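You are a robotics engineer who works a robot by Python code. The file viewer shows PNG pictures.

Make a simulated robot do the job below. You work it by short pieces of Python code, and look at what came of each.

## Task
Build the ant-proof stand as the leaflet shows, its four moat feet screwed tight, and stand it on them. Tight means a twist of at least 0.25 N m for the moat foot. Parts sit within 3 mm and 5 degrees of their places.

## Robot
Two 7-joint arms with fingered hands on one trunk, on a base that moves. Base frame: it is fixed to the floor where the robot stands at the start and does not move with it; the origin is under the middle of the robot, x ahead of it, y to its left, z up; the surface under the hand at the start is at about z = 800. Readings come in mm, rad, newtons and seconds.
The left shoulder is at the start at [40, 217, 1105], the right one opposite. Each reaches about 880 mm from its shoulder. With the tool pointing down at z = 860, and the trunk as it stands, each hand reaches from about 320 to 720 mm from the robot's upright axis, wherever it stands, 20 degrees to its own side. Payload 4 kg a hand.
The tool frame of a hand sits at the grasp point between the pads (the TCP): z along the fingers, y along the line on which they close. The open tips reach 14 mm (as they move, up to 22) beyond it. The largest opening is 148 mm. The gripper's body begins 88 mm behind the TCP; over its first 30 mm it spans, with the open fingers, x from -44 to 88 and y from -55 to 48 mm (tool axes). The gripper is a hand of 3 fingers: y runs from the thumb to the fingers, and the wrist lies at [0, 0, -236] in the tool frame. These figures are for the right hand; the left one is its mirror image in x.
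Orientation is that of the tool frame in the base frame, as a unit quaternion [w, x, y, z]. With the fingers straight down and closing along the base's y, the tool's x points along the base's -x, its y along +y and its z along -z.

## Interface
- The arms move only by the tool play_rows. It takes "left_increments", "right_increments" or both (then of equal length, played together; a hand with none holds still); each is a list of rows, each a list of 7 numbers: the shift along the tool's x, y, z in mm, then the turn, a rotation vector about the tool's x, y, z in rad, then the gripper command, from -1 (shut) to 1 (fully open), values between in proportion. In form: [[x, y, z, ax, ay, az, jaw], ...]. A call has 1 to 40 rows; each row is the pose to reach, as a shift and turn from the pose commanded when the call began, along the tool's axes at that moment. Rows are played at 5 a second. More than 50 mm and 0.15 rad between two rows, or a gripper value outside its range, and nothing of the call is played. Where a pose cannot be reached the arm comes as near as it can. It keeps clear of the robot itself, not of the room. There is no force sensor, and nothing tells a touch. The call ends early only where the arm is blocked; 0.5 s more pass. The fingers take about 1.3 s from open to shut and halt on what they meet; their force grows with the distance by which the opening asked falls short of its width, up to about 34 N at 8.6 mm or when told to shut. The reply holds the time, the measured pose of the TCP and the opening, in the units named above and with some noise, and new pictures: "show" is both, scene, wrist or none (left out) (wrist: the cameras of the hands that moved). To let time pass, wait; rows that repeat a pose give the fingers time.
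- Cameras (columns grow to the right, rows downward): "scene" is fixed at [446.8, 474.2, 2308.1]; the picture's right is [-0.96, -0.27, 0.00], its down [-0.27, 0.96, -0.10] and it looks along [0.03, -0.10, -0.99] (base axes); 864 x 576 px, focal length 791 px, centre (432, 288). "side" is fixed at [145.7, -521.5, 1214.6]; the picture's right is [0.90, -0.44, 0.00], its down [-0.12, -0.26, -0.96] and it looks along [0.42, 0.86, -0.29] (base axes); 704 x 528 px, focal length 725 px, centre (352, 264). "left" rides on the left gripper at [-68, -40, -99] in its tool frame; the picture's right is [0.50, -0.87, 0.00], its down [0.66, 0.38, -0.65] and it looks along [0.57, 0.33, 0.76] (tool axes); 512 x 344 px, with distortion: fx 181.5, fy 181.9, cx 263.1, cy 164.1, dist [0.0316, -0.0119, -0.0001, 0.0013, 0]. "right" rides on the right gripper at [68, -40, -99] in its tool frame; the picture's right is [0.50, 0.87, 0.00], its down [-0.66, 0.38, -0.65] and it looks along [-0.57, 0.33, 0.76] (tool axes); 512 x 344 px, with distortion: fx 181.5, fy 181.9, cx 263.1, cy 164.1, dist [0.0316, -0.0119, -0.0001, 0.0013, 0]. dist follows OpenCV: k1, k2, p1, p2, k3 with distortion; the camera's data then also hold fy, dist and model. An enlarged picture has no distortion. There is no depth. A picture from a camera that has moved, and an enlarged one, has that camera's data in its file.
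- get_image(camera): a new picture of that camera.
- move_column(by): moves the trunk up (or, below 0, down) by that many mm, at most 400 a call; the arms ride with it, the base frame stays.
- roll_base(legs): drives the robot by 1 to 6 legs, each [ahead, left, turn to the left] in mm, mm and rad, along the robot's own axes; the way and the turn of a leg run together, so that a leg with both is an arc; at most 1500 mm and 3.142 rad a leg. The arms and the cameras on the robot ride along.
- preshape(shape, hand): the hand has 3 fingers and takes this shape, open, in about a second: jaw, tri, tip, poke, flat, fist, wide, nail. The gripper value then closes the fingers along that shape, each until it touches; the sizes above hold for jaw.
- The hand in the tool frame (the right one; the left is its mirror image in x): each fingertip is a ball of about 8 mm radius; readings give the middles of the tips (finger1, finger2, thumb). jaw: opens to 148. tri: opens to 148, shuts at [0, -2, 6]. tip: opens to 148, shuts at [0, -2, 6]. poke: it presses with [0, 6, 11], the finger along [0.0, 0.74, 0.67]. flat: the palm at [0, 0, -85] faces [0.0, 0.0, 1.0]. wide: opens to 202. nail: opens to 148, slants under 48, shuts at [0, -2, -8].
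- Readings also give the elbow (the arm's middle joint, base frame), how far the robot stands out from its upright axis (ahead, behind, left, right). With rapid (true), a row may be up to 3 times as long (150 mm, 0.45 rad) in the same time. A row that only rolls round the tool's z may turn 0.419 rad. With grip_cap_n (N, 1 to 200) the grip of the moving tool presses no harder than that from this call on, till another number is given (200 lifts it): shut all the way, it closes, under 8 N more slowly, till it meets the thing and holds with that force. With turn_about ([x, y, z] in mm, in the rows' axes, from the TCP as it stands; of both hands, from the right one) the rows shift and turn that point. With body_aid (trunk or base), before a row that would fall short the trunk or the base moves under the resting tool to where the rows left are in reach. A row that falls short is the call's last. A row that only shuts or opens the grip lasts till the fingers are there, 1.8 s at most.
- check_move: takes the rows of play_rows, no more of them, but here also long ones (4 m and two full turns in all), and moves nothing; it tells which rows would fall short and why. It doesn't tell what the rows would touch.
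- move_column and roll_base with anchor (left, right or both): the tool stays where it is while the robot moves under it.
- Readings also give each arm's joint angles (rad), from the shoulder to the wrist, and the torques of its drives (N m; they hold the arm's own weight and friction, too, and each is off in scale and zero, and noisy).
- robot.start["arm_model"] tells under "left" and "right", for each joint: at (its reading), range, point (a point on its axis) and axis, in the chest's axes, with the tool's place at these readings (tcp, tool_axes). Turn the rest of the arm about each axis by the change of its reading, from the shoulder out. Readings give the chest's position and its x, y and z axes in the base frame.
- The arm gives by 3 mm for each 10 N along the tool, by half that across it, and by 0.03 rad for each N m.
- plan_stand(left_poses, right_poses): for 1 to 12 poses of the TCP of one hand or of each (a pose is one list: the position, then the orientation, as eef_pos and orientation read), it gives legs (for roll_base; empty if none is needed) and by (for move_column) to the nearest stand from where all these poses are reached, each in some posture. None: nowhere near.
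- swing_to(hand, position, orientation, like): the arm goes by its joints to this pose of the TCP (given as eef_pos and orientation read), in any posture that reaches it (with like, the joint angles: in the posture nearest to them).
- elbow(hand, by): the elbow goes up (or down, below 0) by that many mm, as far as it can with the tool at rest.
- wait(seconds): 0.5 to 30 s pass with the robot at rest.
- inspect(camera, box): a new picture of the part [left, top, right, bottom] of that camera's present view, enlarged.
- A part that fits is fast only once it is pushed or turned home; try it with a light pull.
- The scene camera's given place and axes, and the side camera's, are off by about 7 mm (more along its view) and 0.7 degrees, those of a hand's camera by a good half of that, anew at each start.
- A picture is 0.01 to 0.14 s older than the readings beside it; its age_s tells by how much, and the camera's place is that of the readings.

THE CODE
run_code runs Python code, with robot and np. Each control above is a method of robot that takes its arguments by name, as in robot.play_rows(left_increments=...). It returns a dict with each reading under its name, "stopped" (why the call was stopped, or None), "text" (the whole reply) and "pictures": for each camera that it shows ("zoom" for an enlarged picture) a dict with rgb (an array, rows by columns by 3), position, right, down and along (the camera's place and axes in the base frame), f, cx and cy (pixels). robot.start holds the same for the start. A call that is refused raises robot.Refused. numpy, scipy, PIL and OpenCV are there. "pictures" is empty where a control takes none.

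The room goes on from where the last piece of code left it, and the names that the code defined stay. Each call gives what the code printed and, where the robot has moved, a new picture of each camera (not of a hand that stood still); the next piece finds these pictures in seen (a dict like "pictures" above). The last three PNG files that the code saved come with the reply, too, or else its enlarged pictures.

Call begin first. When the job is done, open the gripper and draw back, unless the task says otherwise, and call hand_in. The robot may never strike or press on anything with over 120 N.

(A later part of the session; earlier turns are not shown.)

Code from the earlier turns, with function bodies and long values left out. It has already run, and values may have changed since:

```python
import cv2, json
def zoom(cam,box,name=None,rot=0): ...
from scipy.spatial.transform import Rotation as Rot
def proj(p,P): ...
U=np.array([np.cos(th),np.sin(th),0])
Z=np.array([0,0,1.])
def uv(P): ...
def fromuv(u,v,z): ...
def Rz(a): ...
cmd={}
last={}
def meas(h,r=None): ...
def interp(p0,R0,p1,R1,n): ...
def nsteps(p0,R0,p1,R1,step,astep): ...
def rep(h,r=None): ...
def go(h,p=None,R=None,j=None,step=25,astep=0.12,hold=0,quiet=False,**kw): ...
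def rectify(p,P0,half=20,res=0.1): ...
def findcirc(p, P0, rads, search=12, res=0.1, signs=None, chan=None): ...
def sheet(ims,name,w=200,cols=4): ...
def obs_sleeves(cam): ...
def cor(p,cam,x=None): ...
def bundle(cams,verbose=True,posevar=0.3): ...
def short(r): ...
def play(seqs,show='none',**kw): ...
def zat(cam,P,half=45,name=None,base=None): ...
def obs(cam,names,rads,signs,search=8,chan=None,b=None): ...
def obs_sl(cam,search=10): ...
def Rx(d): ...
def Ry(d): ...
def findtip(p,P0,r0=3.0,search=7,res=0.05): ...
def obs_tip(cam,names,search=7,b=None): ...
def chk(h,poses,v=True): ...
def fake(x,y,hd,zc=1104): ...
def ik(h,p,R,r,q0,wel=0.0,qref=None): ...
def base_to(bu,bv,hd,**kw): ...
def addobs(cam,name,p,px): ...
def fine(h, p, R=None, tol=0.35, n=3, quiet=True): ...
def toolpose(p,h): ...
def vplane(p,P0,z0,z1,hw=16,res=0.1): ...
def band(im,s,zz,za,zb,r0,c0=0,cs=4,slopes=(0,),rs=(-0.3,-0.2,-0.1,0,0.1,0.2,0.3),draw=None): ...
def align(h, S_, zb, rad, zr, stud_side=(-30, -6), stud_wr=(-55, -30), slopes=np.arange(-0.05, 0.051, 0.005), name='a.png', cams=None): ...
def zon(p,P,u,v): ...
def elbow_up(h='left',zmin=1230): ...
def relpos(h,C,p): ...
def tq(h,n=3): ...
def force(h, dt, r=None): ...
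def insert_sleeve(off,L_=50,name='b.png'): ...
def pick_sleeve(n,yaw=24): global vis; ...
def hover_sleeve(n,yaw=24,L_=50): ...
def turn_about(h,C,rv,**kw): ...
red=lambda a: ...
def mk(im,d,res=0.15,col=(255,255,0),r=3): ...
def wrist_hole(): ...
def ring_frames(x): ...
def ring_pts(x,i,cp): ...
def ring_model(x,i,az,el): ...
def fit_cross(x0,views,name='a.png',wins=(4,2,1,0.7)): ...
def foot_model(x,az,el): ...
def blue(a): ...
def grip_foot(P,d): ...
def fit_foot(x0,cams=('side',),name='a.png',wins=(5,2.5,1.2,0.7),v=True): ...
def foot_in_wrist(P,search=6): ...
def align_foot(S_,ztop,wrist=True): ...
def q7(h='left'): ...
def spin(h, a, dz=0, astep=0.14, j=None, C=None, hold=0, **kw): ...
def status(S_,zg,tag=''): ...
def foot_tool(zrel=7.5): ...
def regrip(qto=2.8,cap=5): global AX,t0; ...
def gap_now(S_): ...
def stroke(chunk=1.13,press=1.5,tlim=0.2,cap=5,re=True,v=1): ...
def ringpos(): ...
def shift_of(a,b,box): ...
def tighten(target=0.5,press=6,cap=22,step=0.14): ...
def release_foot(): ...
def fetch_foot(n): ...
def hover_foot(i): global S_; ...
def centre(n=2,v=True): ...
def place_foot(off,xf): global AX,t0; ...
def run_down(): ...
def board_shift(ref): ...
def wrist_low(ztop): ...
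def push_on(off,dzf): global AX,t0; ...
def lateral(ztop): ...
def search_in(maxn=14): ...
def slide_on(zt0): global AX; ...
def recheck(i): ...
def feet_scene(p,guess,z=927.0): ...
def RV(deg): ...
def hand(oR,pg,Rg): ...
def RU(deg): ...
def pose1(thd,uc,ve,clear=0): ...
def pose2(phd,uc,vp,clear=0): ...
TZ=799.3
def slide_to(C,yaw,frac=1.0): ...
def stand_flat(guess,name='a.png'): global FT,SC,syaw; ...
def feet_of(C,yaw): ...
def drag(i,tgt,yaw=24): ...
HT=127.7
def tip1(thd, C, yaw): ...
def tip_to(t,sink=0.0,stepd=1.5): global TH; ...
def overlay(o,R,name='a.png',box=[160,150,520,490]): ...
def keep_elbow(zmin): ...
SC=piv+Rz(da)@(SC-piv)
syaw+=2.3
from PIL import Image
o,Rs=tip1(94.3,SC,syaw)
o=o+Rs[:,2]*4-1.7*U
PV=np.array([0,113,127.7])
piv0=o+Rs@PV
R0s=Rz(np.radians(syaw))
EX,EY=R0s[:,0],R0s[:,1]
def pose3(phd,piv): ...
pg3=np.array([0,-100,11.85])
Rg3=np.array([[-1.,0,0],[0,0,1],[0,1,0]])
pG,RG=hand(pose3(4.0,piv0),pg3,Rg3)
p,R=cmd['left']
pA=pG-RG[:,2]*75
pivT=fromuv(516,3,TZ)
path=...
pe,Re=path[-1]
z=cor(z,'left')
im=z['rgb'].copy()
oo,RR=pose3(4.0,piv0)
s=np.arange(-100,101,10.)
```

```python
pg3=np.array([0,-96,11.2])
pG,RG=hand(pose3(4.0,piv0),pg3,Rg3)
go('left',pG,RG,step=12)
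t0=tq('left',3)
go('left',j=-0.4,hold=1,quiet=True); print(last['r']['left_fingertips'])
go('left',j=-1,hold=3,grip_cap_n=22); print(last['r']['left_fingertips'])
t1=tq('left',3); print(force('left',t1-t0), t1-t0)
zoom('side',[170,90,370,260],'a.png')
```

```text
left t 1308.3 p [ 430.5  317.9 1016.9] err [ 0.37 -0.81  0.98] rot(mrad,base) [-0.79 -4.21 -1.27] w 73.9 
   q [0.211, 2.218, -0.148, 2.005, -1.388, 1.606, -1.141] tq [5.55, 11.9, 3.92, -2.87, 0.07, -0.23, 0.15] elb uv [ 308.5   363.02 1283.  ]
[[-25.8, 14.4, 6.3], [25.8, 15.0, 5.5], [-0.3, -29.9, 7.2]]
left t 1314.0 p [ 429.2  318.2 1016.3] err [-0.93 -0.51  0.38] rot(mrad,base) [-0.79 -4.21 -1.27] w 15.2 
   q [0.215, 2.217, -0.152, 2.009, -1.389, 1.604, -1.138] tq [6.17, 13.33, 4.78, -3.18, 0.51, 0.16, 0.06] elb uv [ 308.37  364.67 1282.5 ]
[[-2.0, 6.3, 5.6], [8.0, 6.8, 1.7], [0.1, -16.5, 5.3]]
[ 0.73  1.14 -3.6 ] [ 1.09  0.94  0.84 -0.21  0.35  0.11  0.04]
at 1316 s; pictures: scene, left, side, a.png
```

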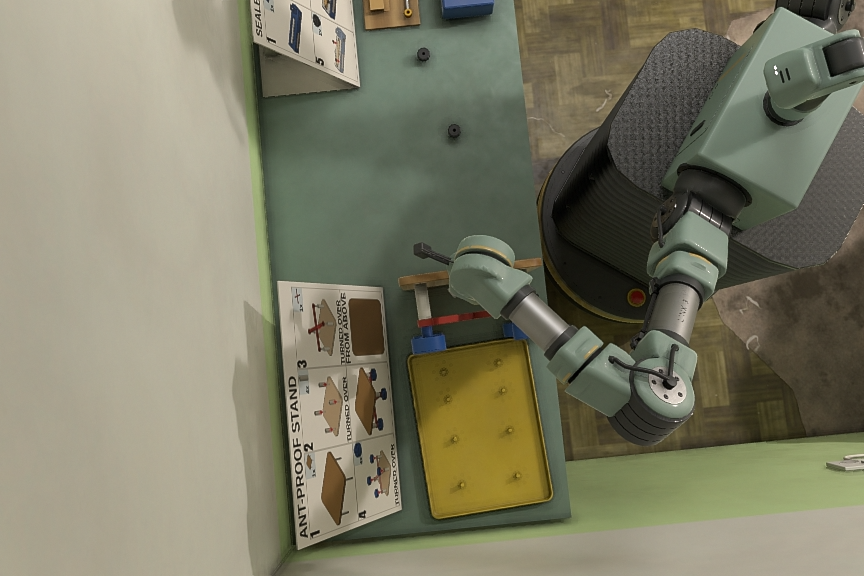

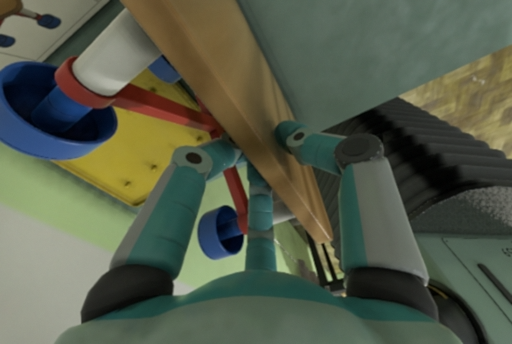

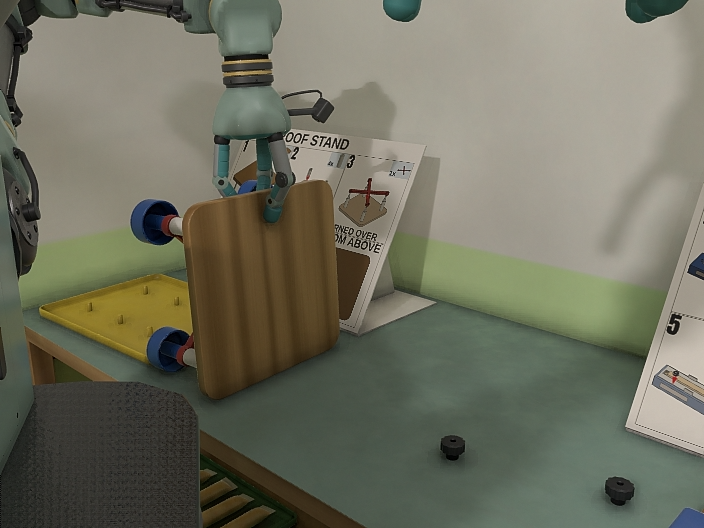

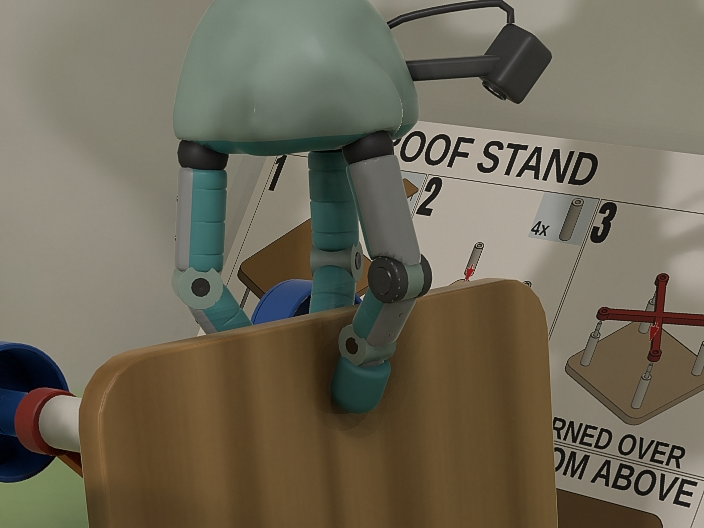

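```python
def lift_pose(phd,clear=0,dv=0):
    p,R=hand(pose3(phd,piv0),pg3,Rg3)
    return np.array([pG[0],pG[1],p[2]+clear])+EY*dv,R
s=[(*lift_pose(a,clear=0.8*min(1,(a-4)/2)),-1) for a in (5,6,7,8)]
r=play({'left':s+[s[-1]]}); rep('left'); print(r['left_fingertips'])
t1=tq('left',3); print(force('left',t1-t0), t1-t0)
zoom('side',[110,150,430,420],'a.png')
```

```text
left t 1317.2 p [ 431.2  318.  1023.1] err [ 1.07 -0.71 -0.18] rot(mrad,base) [-4.86 -2.93 -0.53] w 15.1 
   q [0.279, 2.189, -0.178, 1.986, -1.363, 1.616, -1.171] tq [7.32, 14.89, 6.18, -4.91, 0.38, -0.13, -0.02] elb uv [ 303.62  372.29 1272.8 ]
[[-3.0, 6.1, 5.1], [7.9, 6.5, 1.8], [0.3, -18.1, 5.3]]
[-0.2   0.3  -8.03] [ 1.5   2.42  2.19 -1.35  0.21 -0.14 -0.03]
at 1319 s; pictures: scene, left, side, a.png
```

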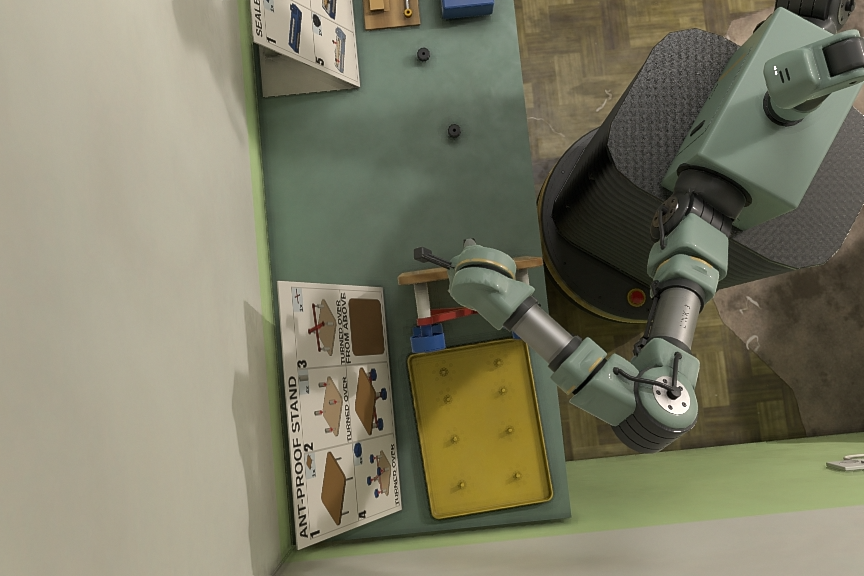

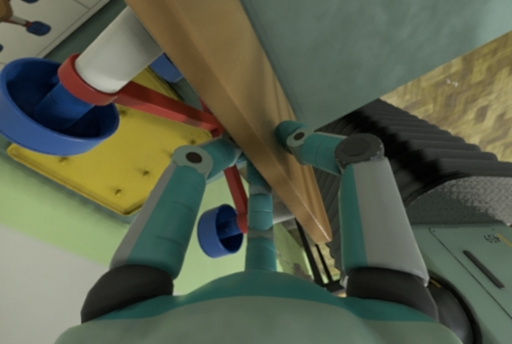

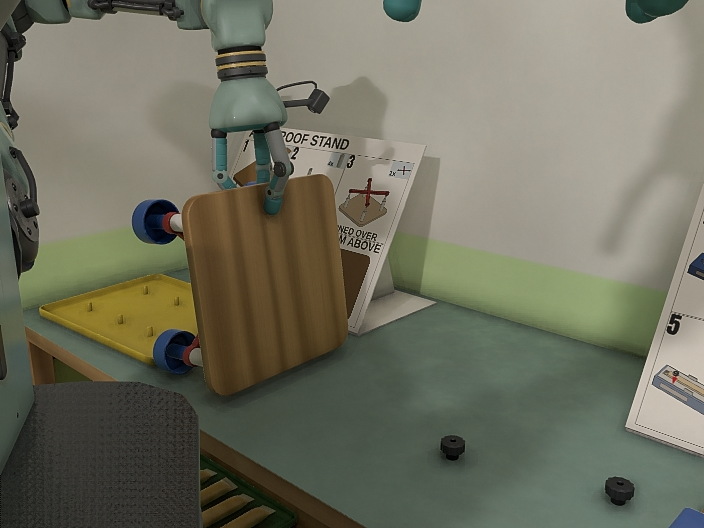

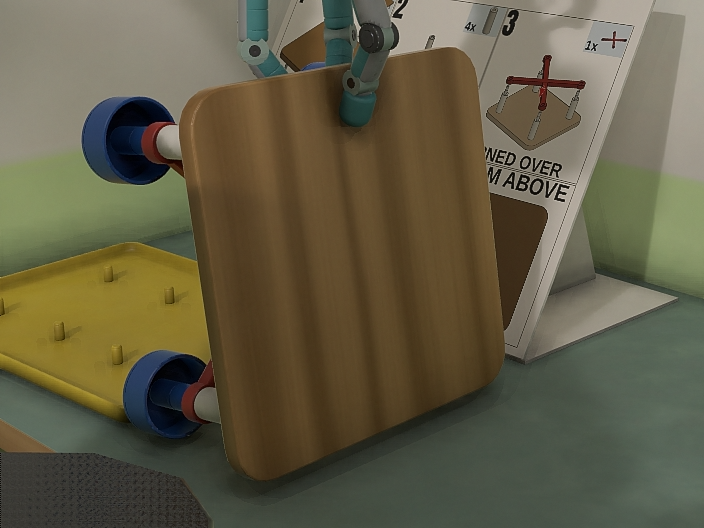

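```python
s=[(*lift_pose(a,clear=1),-1) for a in np.arange(9,15.1,1)]+[(*lift_pose(15,clear=c),-1) for c in (2.5,4,5.5,7)]
r=play({'left':s+[s[-1]]}); rep('left'); print(r['left_fingertips'])
t1=tq('left',3); print(force('left',t1-t0), t1-t0)
def stand_from_hand():
    p,R=meas('left',last['r']); Rs_=R@Rg3.T; return p-Rs_@pg3,Rs_
oo,RR=stand_from_hand(); print(uv(oo+RR@PV))
overlay(oo,RR,box=[110,150,430,420])
```

```text
left t 1321.7 p [ 430.2  318.2 1039.9] err [ 0.07 -0.51  1.57] rot(mrad,base) [-2.85  2.37  1.42] w 14.6 
   q [0.389, 2.147, -0.229, 1.943, -1.318, 1.639, -1.232] tq [6.15, 14.7, 6.91, -4.0, 0.57, -0.37, 0.1] elb uv [ 292.82  389.5  1254.3 ]
[[-4.1, 5.6, 6.3], [5.7, 5.6, 1.9], [0.3, -18.1, 5.3]]
[-0.6   1.14 -7.96] [ 1.29  2.17  2.73 -1.11  0.49 -0.25 -0.  ]
[510.   207.11 807.77]
at 1323 s; pictures: scene, left, side, a.png, b.png
```

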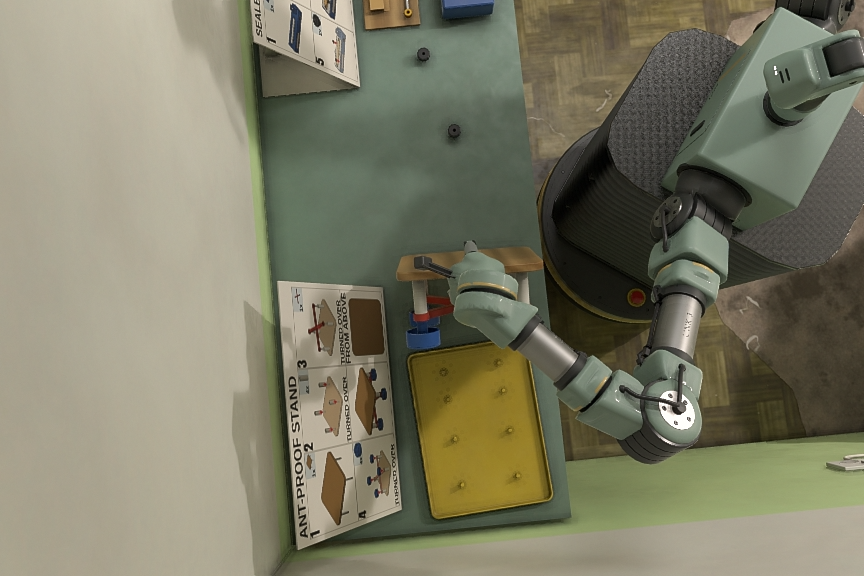

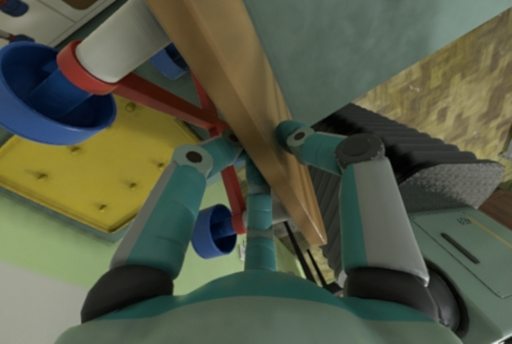

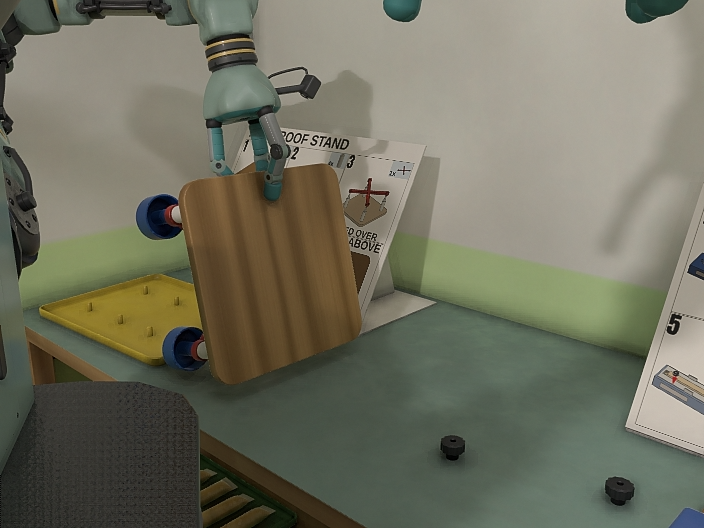

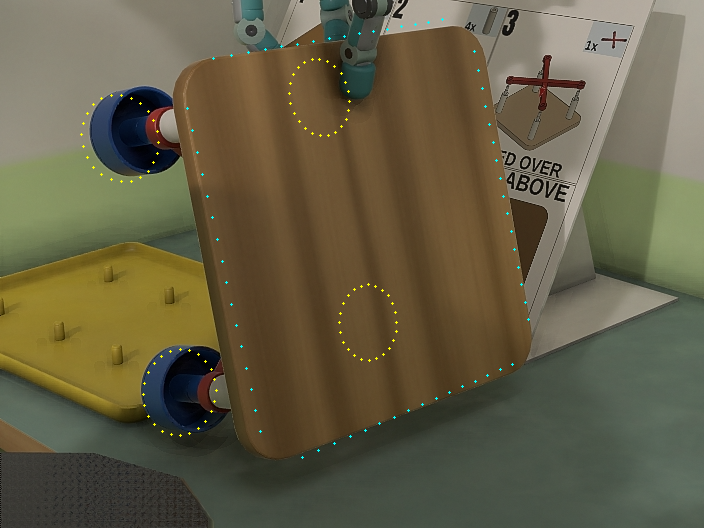

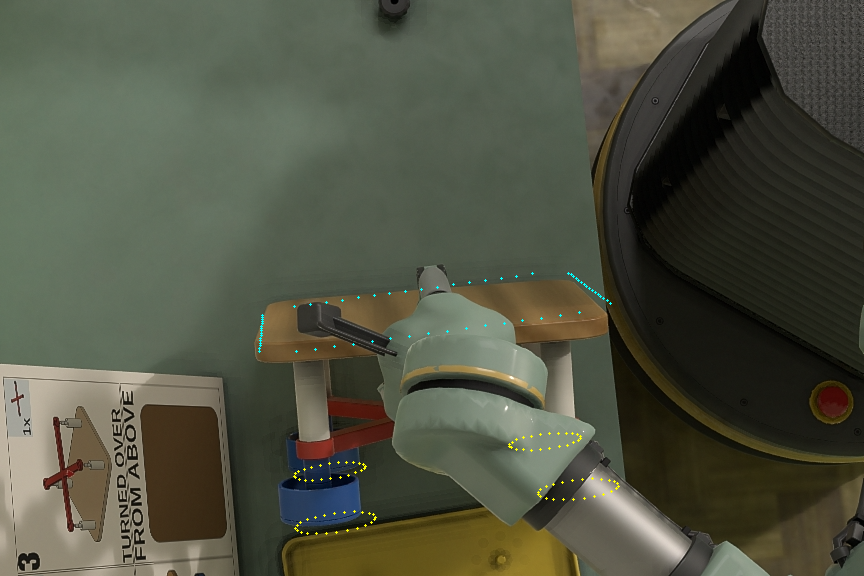

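```python
pa,Ra=cmd['left']
pb,Rb=hand(pose3(15,fromuv(516,105,TZ+10)),pg3,Rg3)
n=20; s=[(pa+(pb-pa)*(1-np.cos(np.pi*i/n))/2,Ra,-1) for i in range(1,n+1)]
r=play({'left':s+[s[-1]]}); rep('left'); print(r['left_fingertips'])
t1=tq('left',2)
oo,RR=stand_from_hand(); print(uv(oo+RR@PV))
overlay(oo,RR,box=[150,150,470,440])
```

```text
left t 1327.9 p [ 470.2  223.3 1041.8] err [-0.42 -0.52  0.47] rot(mrad,base) [-2.45  0.43  1.67] w 14.5 
   q [0.003, 2.213, 0.152, 1.974, -1.206, 1.447, -0.949] tq [10.14, 11.9, 6.46, -4.78, 0.4, -0.56, 0.09] elb uv [ 342.29  331.86 1287.2 ]
[[-4.8, 5.6, 6.0], [5.3, 7.2, 1.5], [0.3, -18.1, 5.3]]
[514.63 104.32 809.57]
at 1329 s; pictures: scene, left, side, a.png, b.png
```

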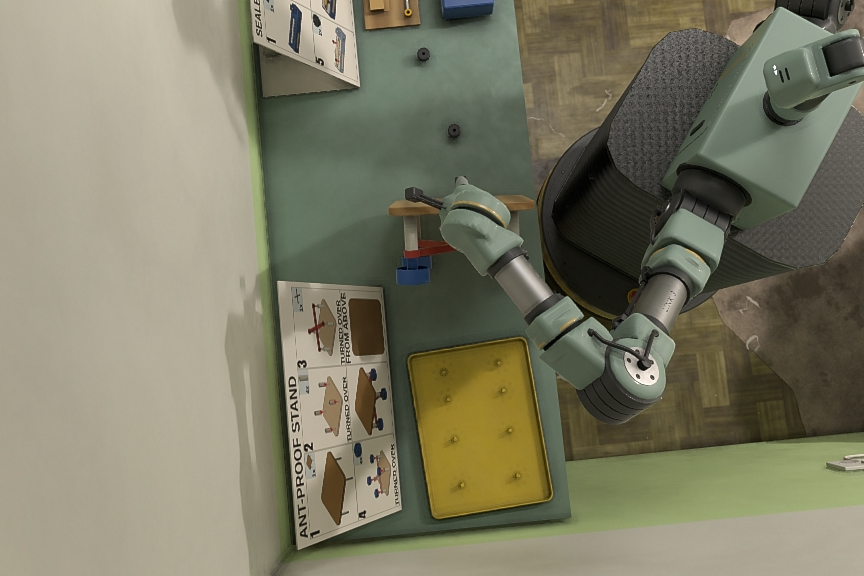

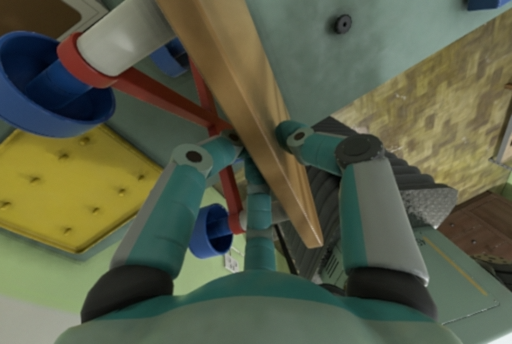

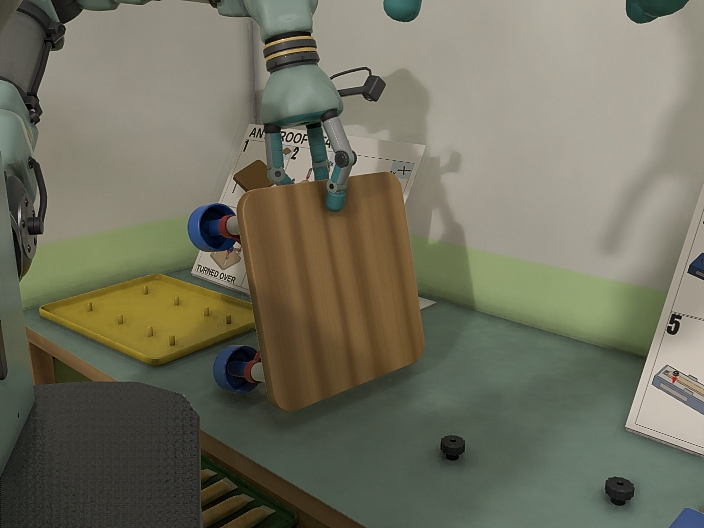

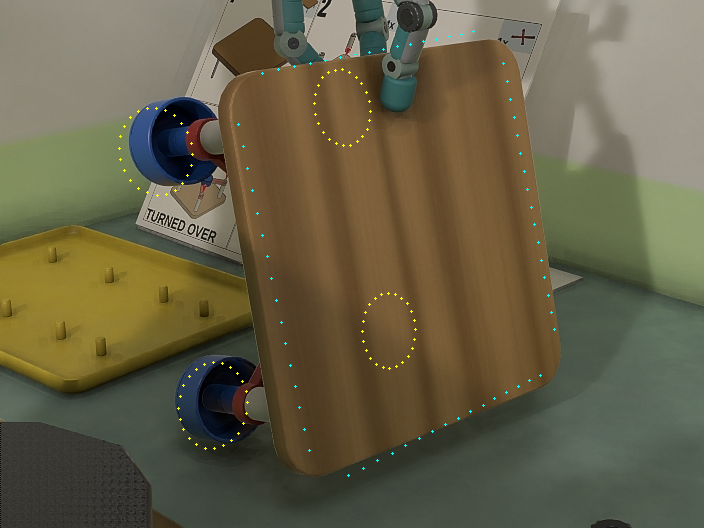

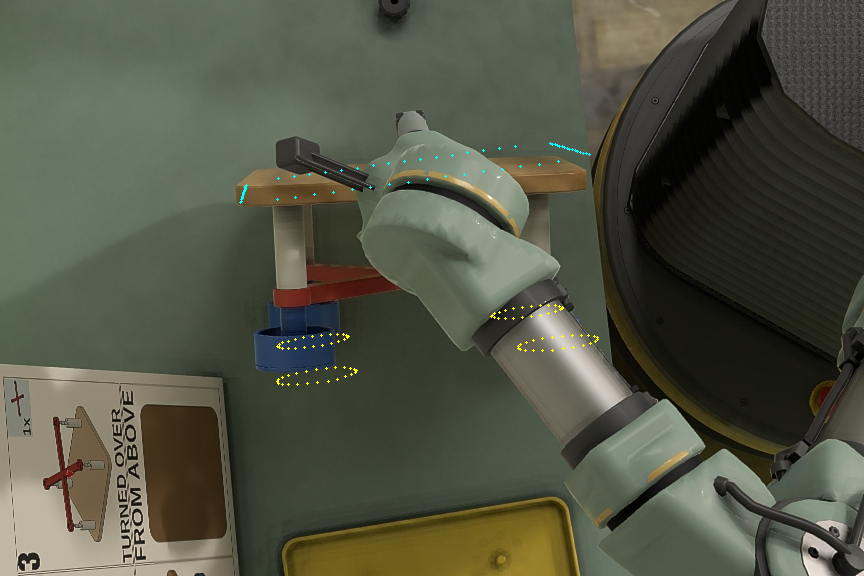

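```python
pa,Ra=cmd['left']
pb,Rb=hand(pose3(15,fromuv(512,3,TZ+9)),pg3,Rg3)
n=20; f=[(1-np.cos(np.pi*i/n))/2 for i in range(1,n+1)]
s=[(pa+(pb-pa)*k,Rz(np.radians(4)*k)@Ra,-1) for k in f]
r=play({'left':s+[s[-1]]}); rep('left'); print(r['left_fingertips'])
ta=tq('left',3)
for k in range(3):
    go('left',cmd['left'][0]-Z*3.3,step=1.7,quiet=True); t1=tq('left',2); print(last['r']['left_eef_pos'],force('left',t1-ta))
oo,RR=stand_from_hand(); print(uv(oo+RR@PV))
def overlay2(o,R,b1,b2):
    ims=[]
    for cam,bx in (('side',b1),('scene',b2)):
        p=cor(zoom(cam,bx),cam); im=p['rgb'].copy()
        a=np.radians(np.arange(0,360,15))
        for sx in (-85,85):
            for sy in (-85,85):
                for q in proj(p,o+np.stack([sx+28*np.cos(a),sy+28*np.sin(a),HT+0*a],1)@R.T): cv2.circle(im,(int(round(q[0])),int(round(q[1]))),1,(255,255,0),-1)
        s=np.arange(-95,96,12.66)
        for pts in ([s,120+0*s],[s,-120+0*s],[120+0*s,s],[-120+0*s,s]):
            for q in proj(p,o+np.stack([*pts,0*s],1)@R.T): cv2.circle(im,(int(round(q[0])),int(round(q[1]))),1,(0,255,255),-1)
        ims.append(im)
    Image.fromarray(ims[0]).save('a.png'); Image.fromarray(ims[1]).save('b.png')
overlay2(oo,RR,[220,160,580,480],[350,100,560,260])
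```

```text
left t 1333.3 p [ 502.6  128.5 1040.1] err [ 0.34  1.73 -0.23] rot(mrad,base) [ 1.38  1.98 -0.08] w 14.7 
   q [-0.29, 2.368, 0.436, 1.955, -1.127, 1.272, -0.632] tq [13.49, 8.84, 6.38, -5.59, 0.35, -0.76, 0.15] elb uv [ 381.62  253.12 1319.  ]
[[-5.0, 5.5, 6.6], [5.0, 7.4, 1.4], [0.3, -18.1, 5.3]]
[502.6, 126.8, 1037.0] [ 0.06 -0.32 -0.25]
[503.0, 127.9, 1034.5] [ 0.12  0.   -0.17]
[502.5, 127.3, 1032.1] [-0.03 -0.44  0.95]
[508.08   3.98 800.31]
at 1340 s; pictures: scene, left, side, a.png, b.png
```

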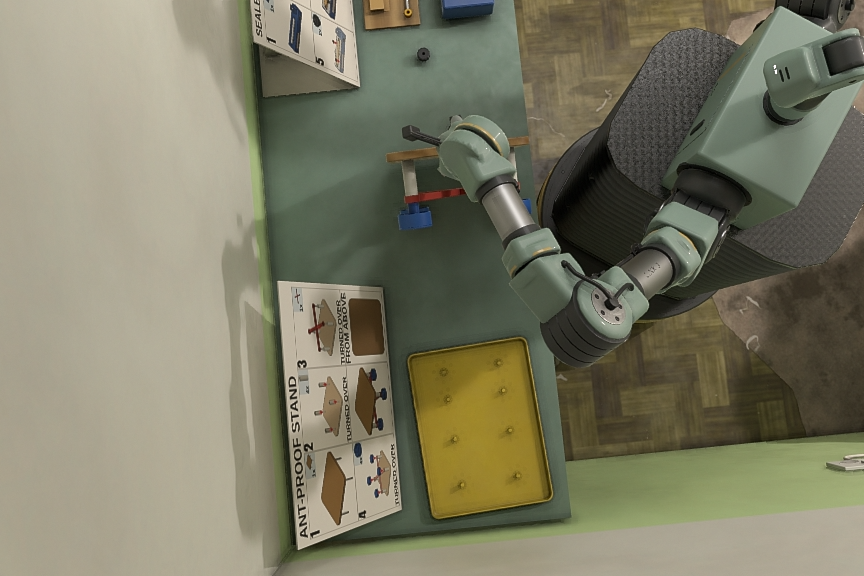

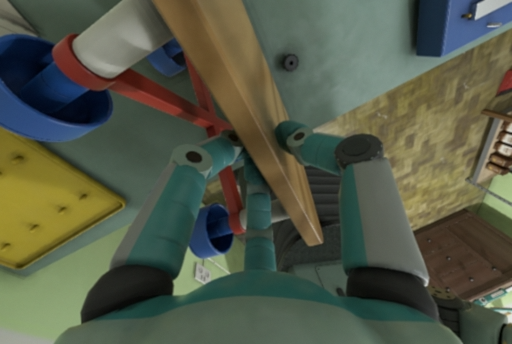

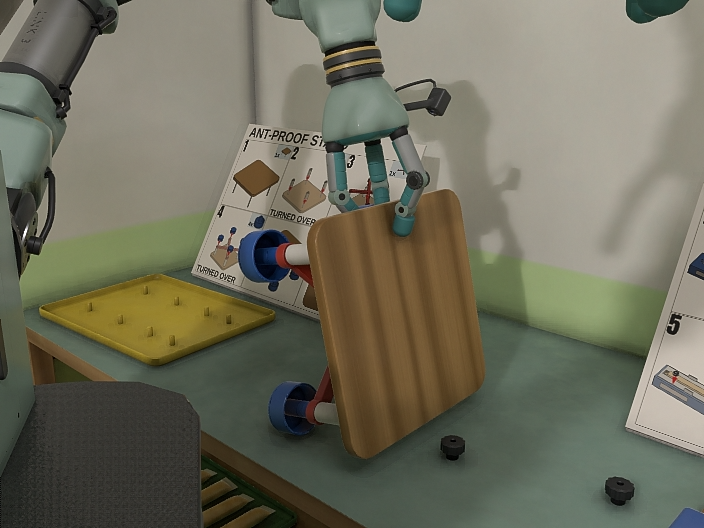

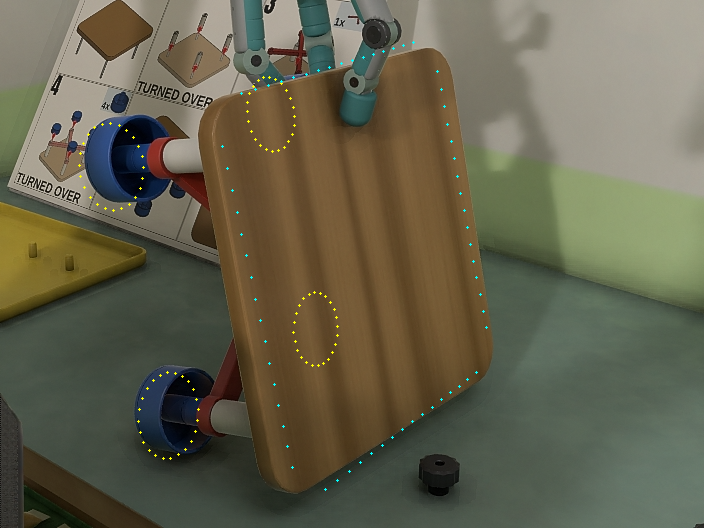

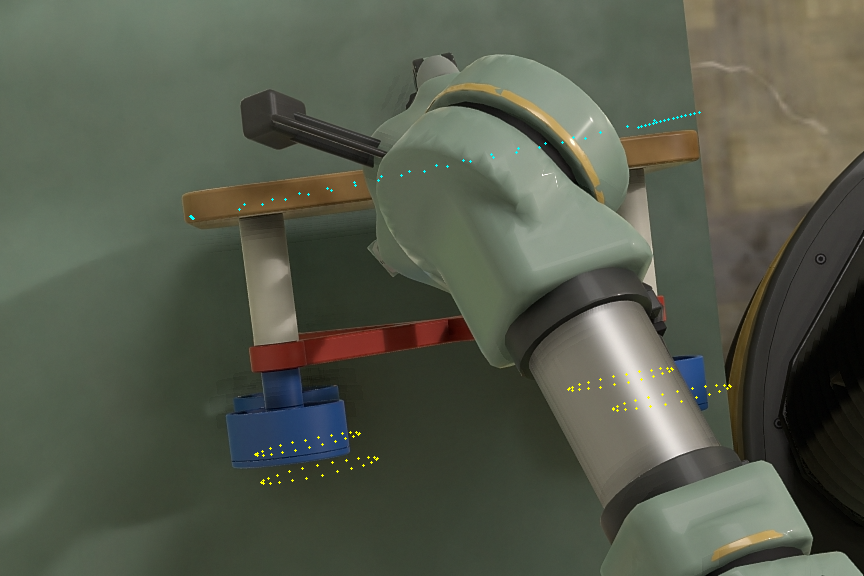

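```python
go('left',cmd['left'][0]-Z*1.8,step=1.7,quiet=True); t1=tq('left',2); print(last['r']['left_eef_pos'],force('left',t1-ta))
def setyaw(y):
    global R0s,EX,EY
    R0s=Rz(np.radians(y)); EX,EY=R0s[:,0],R0s[:,1]
setyaw(22.6)
ph=14.0
pm,Rm=meas('left',last['r'])
_,RR=pose3(ph,np.zeros(3)); oo=pm-RR@pg3; print(uv(oo+RR@PV))
overlay2(oo,RR,[220,160,580,480],[350,100,560,260])
```

```text
[502.6, 127.3, 1030.7] [ 0.47 -1.03  4.19]
[513.04   7.45 799.72]
at 1342 s; pictures: scene, side, a.png, b.png
```

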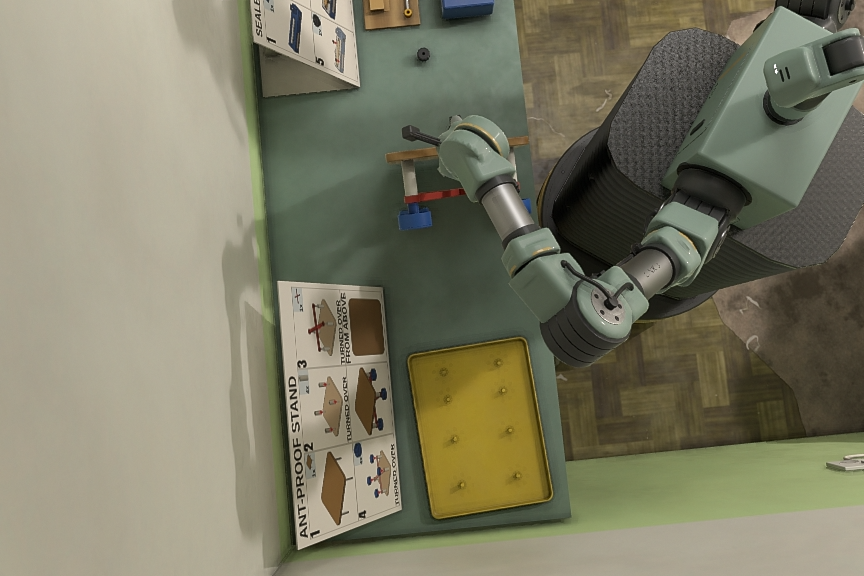

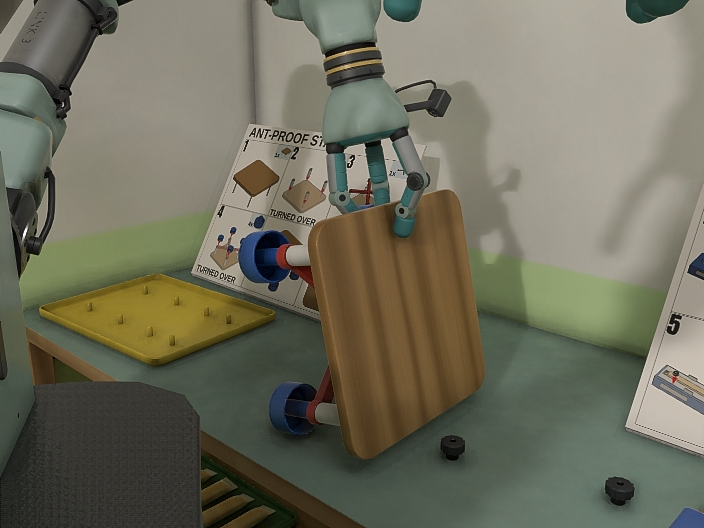

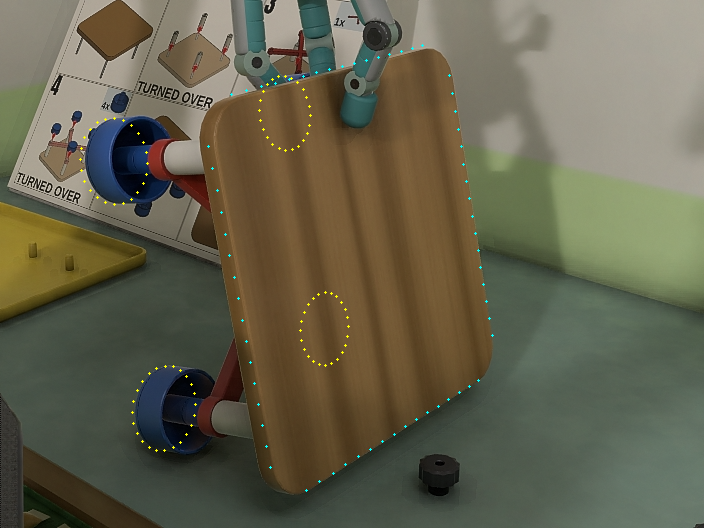

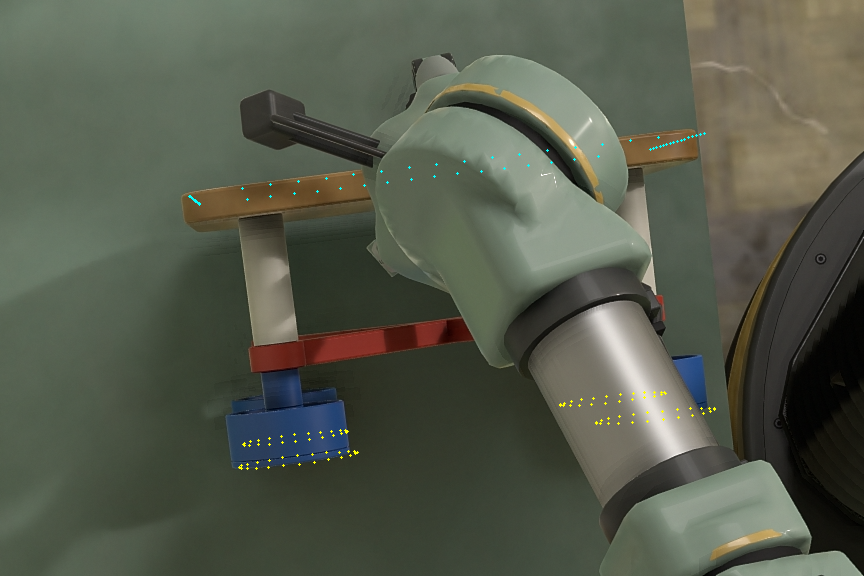

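```python
PIV=fromuv(516,6.5,TZ); PH=14.3; PH0=PH
pP,RP=cmd['left']; pP=pP+Z*0.6
def arc(a):
    dR=Rot.from_rotvec(-EX*np.radians(a-PH0)).as_matrix(); return PIV+dR@(pP-PIV),dR@RP
def piv_to(t,stepd=1.5,dz=0):
    global PH
    n=int(np.ceil(abs(t-PH)/stepd)); s=[]
    for a in np.linspace(PH,t,n+1)[1:]:
        p_,R_=arc(a); s.append((p_+Z*dz,R_,-1))
    r=play({'left':s+[s[-1]]}); PH=t; rep('left'); print('   tips',r['left_fingertips']); return r
chk('left',[arc(a) for a in (30,45,60,75,90)]); print(uv(arc(90)[0]))
piv_to(30)
keep_elbow(1250)
piv_to(45)
overlay2(*pose3(PH,PIV),[160,160,540,480],[350,130,590,320])
```

```text
[398.76 375.41 915.95] every row is in reach
[504.23 213.74 915.95]
left t 1344.9 p [ 477.2  186.8 1039.8] err [-0.26  0.46  2.43] rot(mrad,base) [ 3.11 -2.87  5.77] w 15.0 
   q [0.059, 1.974, 0.237, 2.079, -1.269, 1.311, -0.686] tq [6.61, 12.12, 4.22, -1.78, 0.16, 0.01, 0.07] elb uv [ 360.03  372.32 1217.2 ]
   tips [[-5.0, 5.5, 6.6], [5.0, 7.4, 1.4], [0.3, -18.1, 5.3]]
   elbow 1217.2 -> [ 335.63  360.55 1267.9 ] [0.115, 2.143, 0.026, 2.08, -1.028, 1.105, -0.801]
left t 1348.6 p [ 452.4  243.9 1030.6] err [-1.42  0.77  2.06] rot(mrad,base) [-1.61 -7.29  6.99] w 15.0 
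   q [0.733, 1.997, -0.586, 2.084, -0.965, 1.126, -1.066] tq [2.56, 10.31, 4.33, -2.02, 0.46, -0.2, 0.06] elb uv [ 289.26  432.62 1183.5 ]
   tips [[-5.0, 5.5, 6.6], [5.0, 7.4, 1.4], [0.3, -18.1, 5.3]]
at 1349 s; pictures: scene, left, side, a.png, b.png
```

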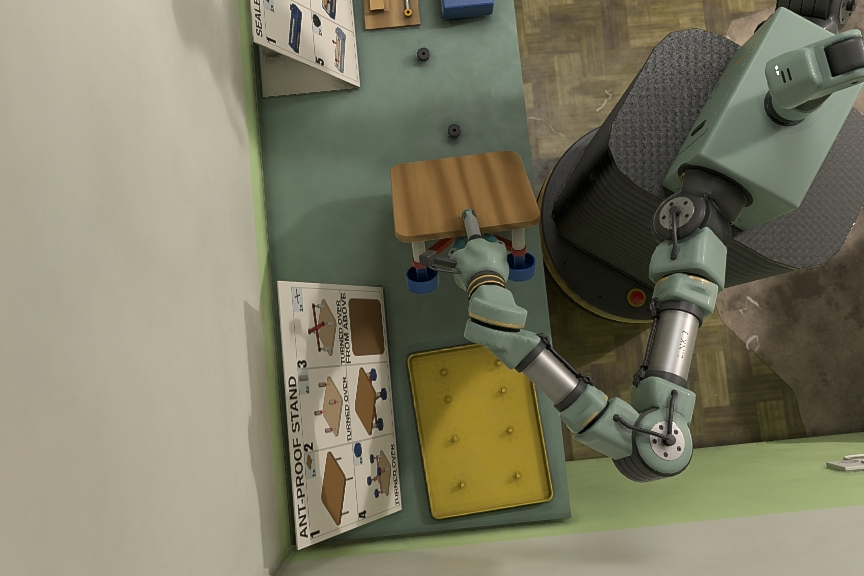

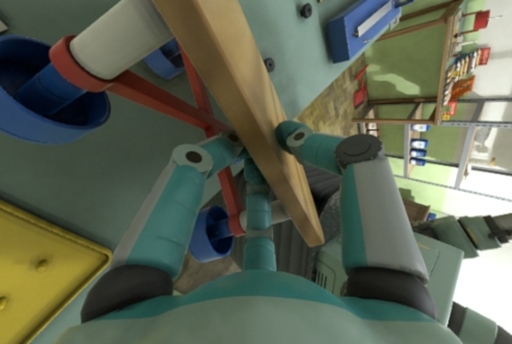

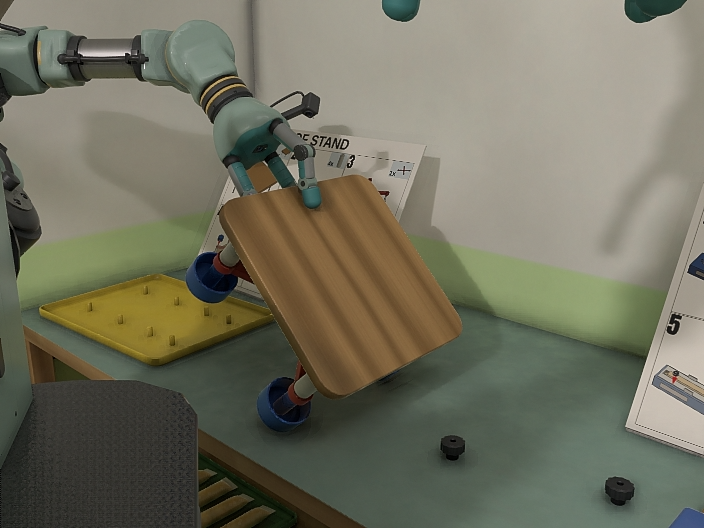

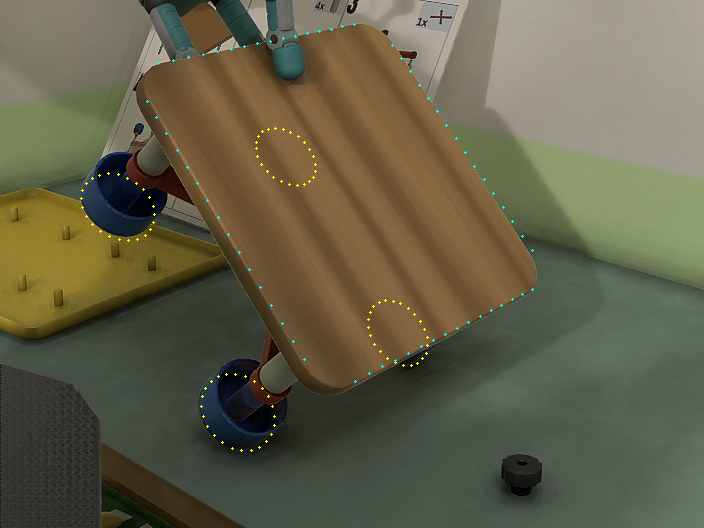

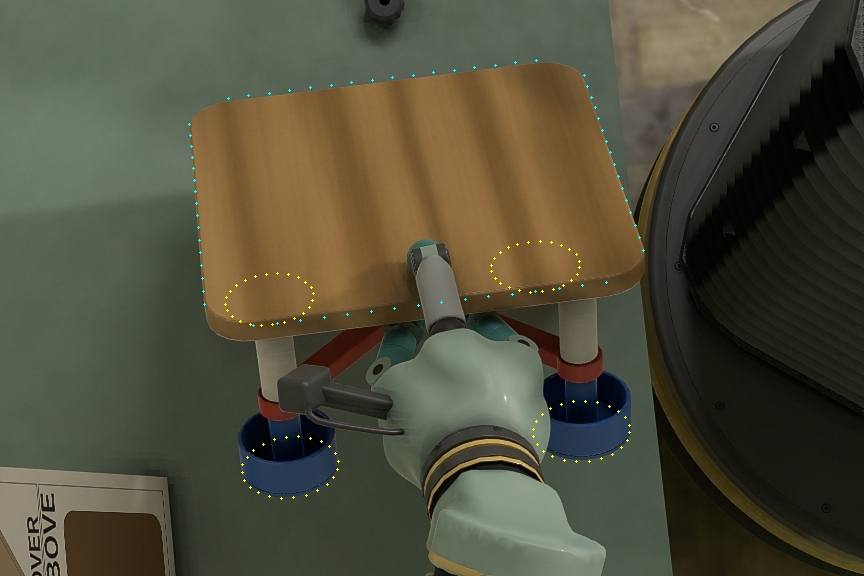

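```python
for t,zm in ((57,1160),(69,1120),(80,1080)):
    keep_elbow(zm)
    r=piv_to(t)
    if r.get('bad'): break
overlay2(*pose3(PH,PIV),[120,200,480,480],[360,170,600,370])
```

```text
left t 1350.7 p [ 434.4  287.4 1012.9] err [-1.64  1.56  2.73] rot(mrad,base) [-2.37 -5.53  4.37] w 14.9 
   q [1.054, 2.053, -1.065, 2.018, -0.731, 1.124, -1.463] tq [-0.57, 5.95, 4.18, 0.02, 0.5, -0.13, 0.11] elb uv [ 247.75  454.15 1150.1 ]
   tips [[-5.0, 5.5, 6.6], [5.0, 7.4, 1.4], [0.3, -18.1, 5.3]]
left t 1352.9 p [419.9 324.1 982.6] err [-0.22  0.01  0.02] rot(mrad,base) [-3.59 -1.77  4.89] w 15.1 
   q [1.269, 2.08, -1.449, 1.908, -0.55, 1.225, -1.852] tq [0.07, 3.11, 5.93, -0.05, 1.28, 0.52, 0.01] elb uv [ 226.22  465.42 1113.9 ]
   tips [[-4.1, 6.3, 6.1], [5.1, 8.2, 0.4], [0.3, -17.1, 5.0]]
left t 1355.4 p [408.  354.9 949.2] err [ 0.24  1.11 -1.02] rot(mrad,base) [ 2.09 -5.57  6.82] w 15.0 
   q [1.428, 2.063, -1.77, 1.761, -0.435, 1.393, -2.192] tq [-0.68, 1.48, 6.99, 0.37, 1.58, 0.93, 0.1] elb uv [ 225.79  467.72 1083.3 ]
   tips [[-3.7, 6.4, 6.1], [5.1, 8.2, 0.4], [0.3, -17.1, 5.0]]
at 1355 s; pictures: scene, left, side, a.png, b.png
```

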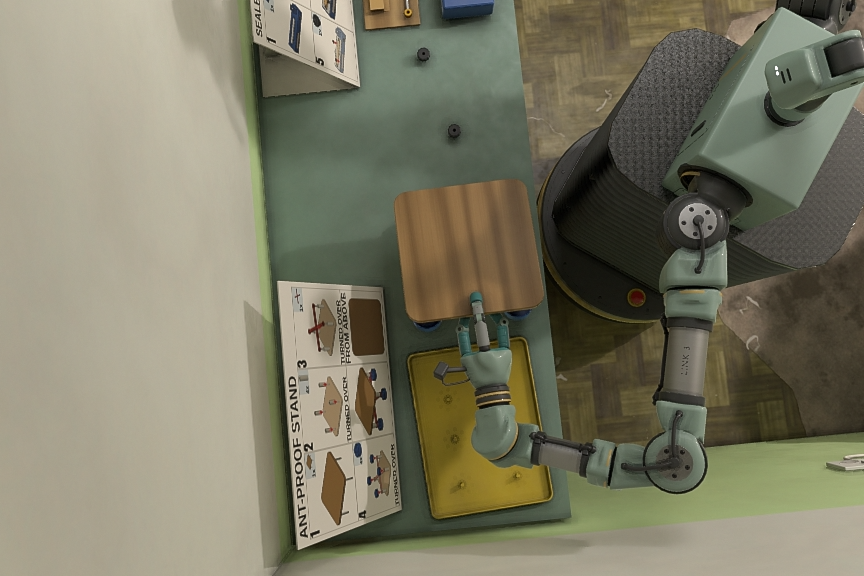

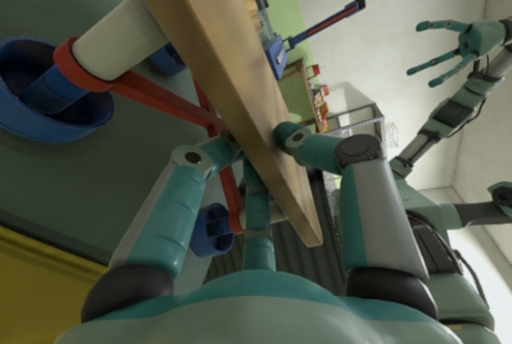

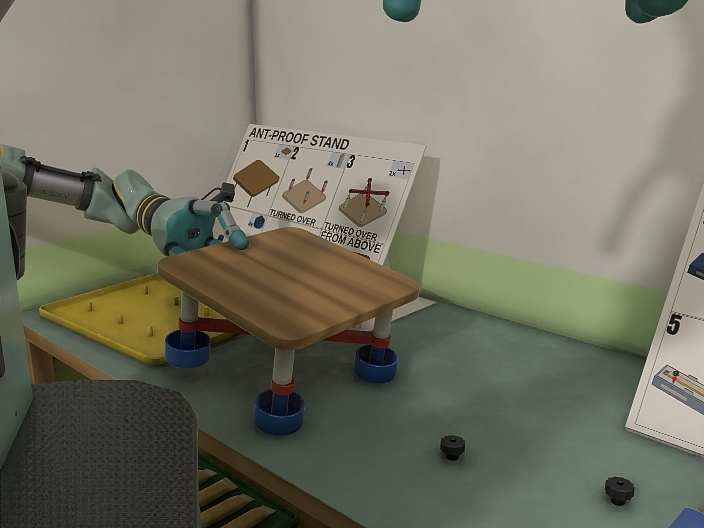

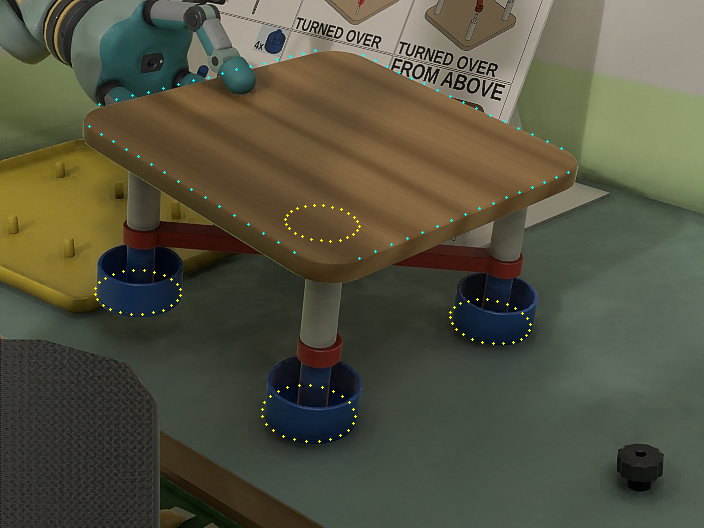

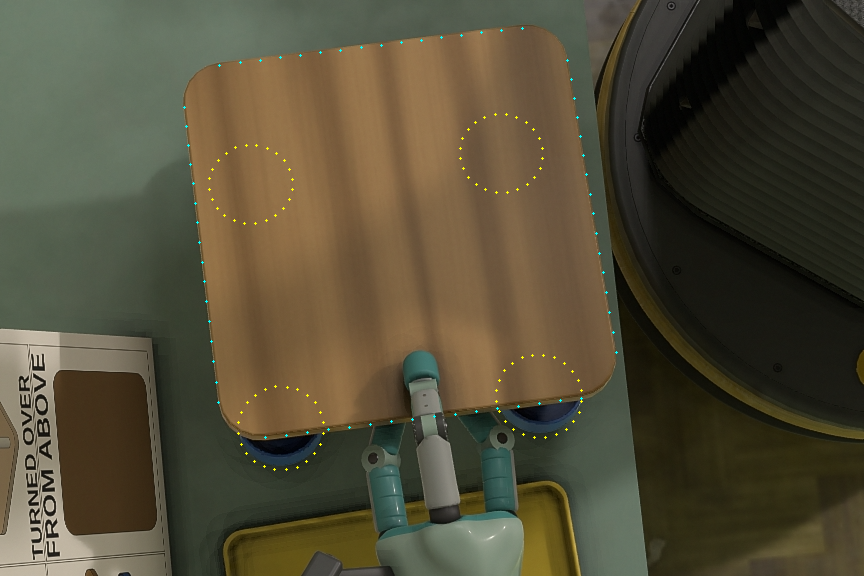

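```python
keep_elbow(1060)
piv_to(87.5,stepd=0.9)
ta=tq('left',3)
for t in (88.5,89.3,90.0,90.5):
    p_,R_=arc(t); go('left',p_,R_,step=1.5,quiet=True); PH=t
    t1=tq('left',2); f=force('left',t1-ta); print(t,last['r']['left_eef_pos'],np.array(last['r']['left_eef_pos'])-p_,f)
    if f[2]>3.5: break
zoom('side',[140,300,440,460],'a.png')
```

```text
left t 1357.9 p [401.6 371.3 924.2] err [ 0.81  0.77 -0.69] rot(mrad,base) [-0.86 -1.43  2.4 ] w 15.2 
   q [1.539, 2.025, -2.0, 1.639, -0.375, 1.55, -2.419] tq [-0.14, -0.86, 6.57, 0.47, 1.71, 1.3, 0.15] elb uv [ 236.8   469.51 1060.8 ]
   tips [[-3.7, 6.4, 6.1], [5.1, 8.2, 0.4], [0.2, -16.2, 5.3]]
88.5 [399.8, 371.9, 920.8] [-0.16 -0.62 -0.54] [ 1.33 -1.11 -1.18]
89.3 [400.2, 375.5, 917.5] [ 0.89  1.42 -0.98] [-0.04  0.3  -0.42]
90.0 [398.5, 375.0, 916.6] [-0.26 -0.41  0.65] [1.01 0.74 5.32]
at 1365 s; pictures: scene, left, side, a.png
```

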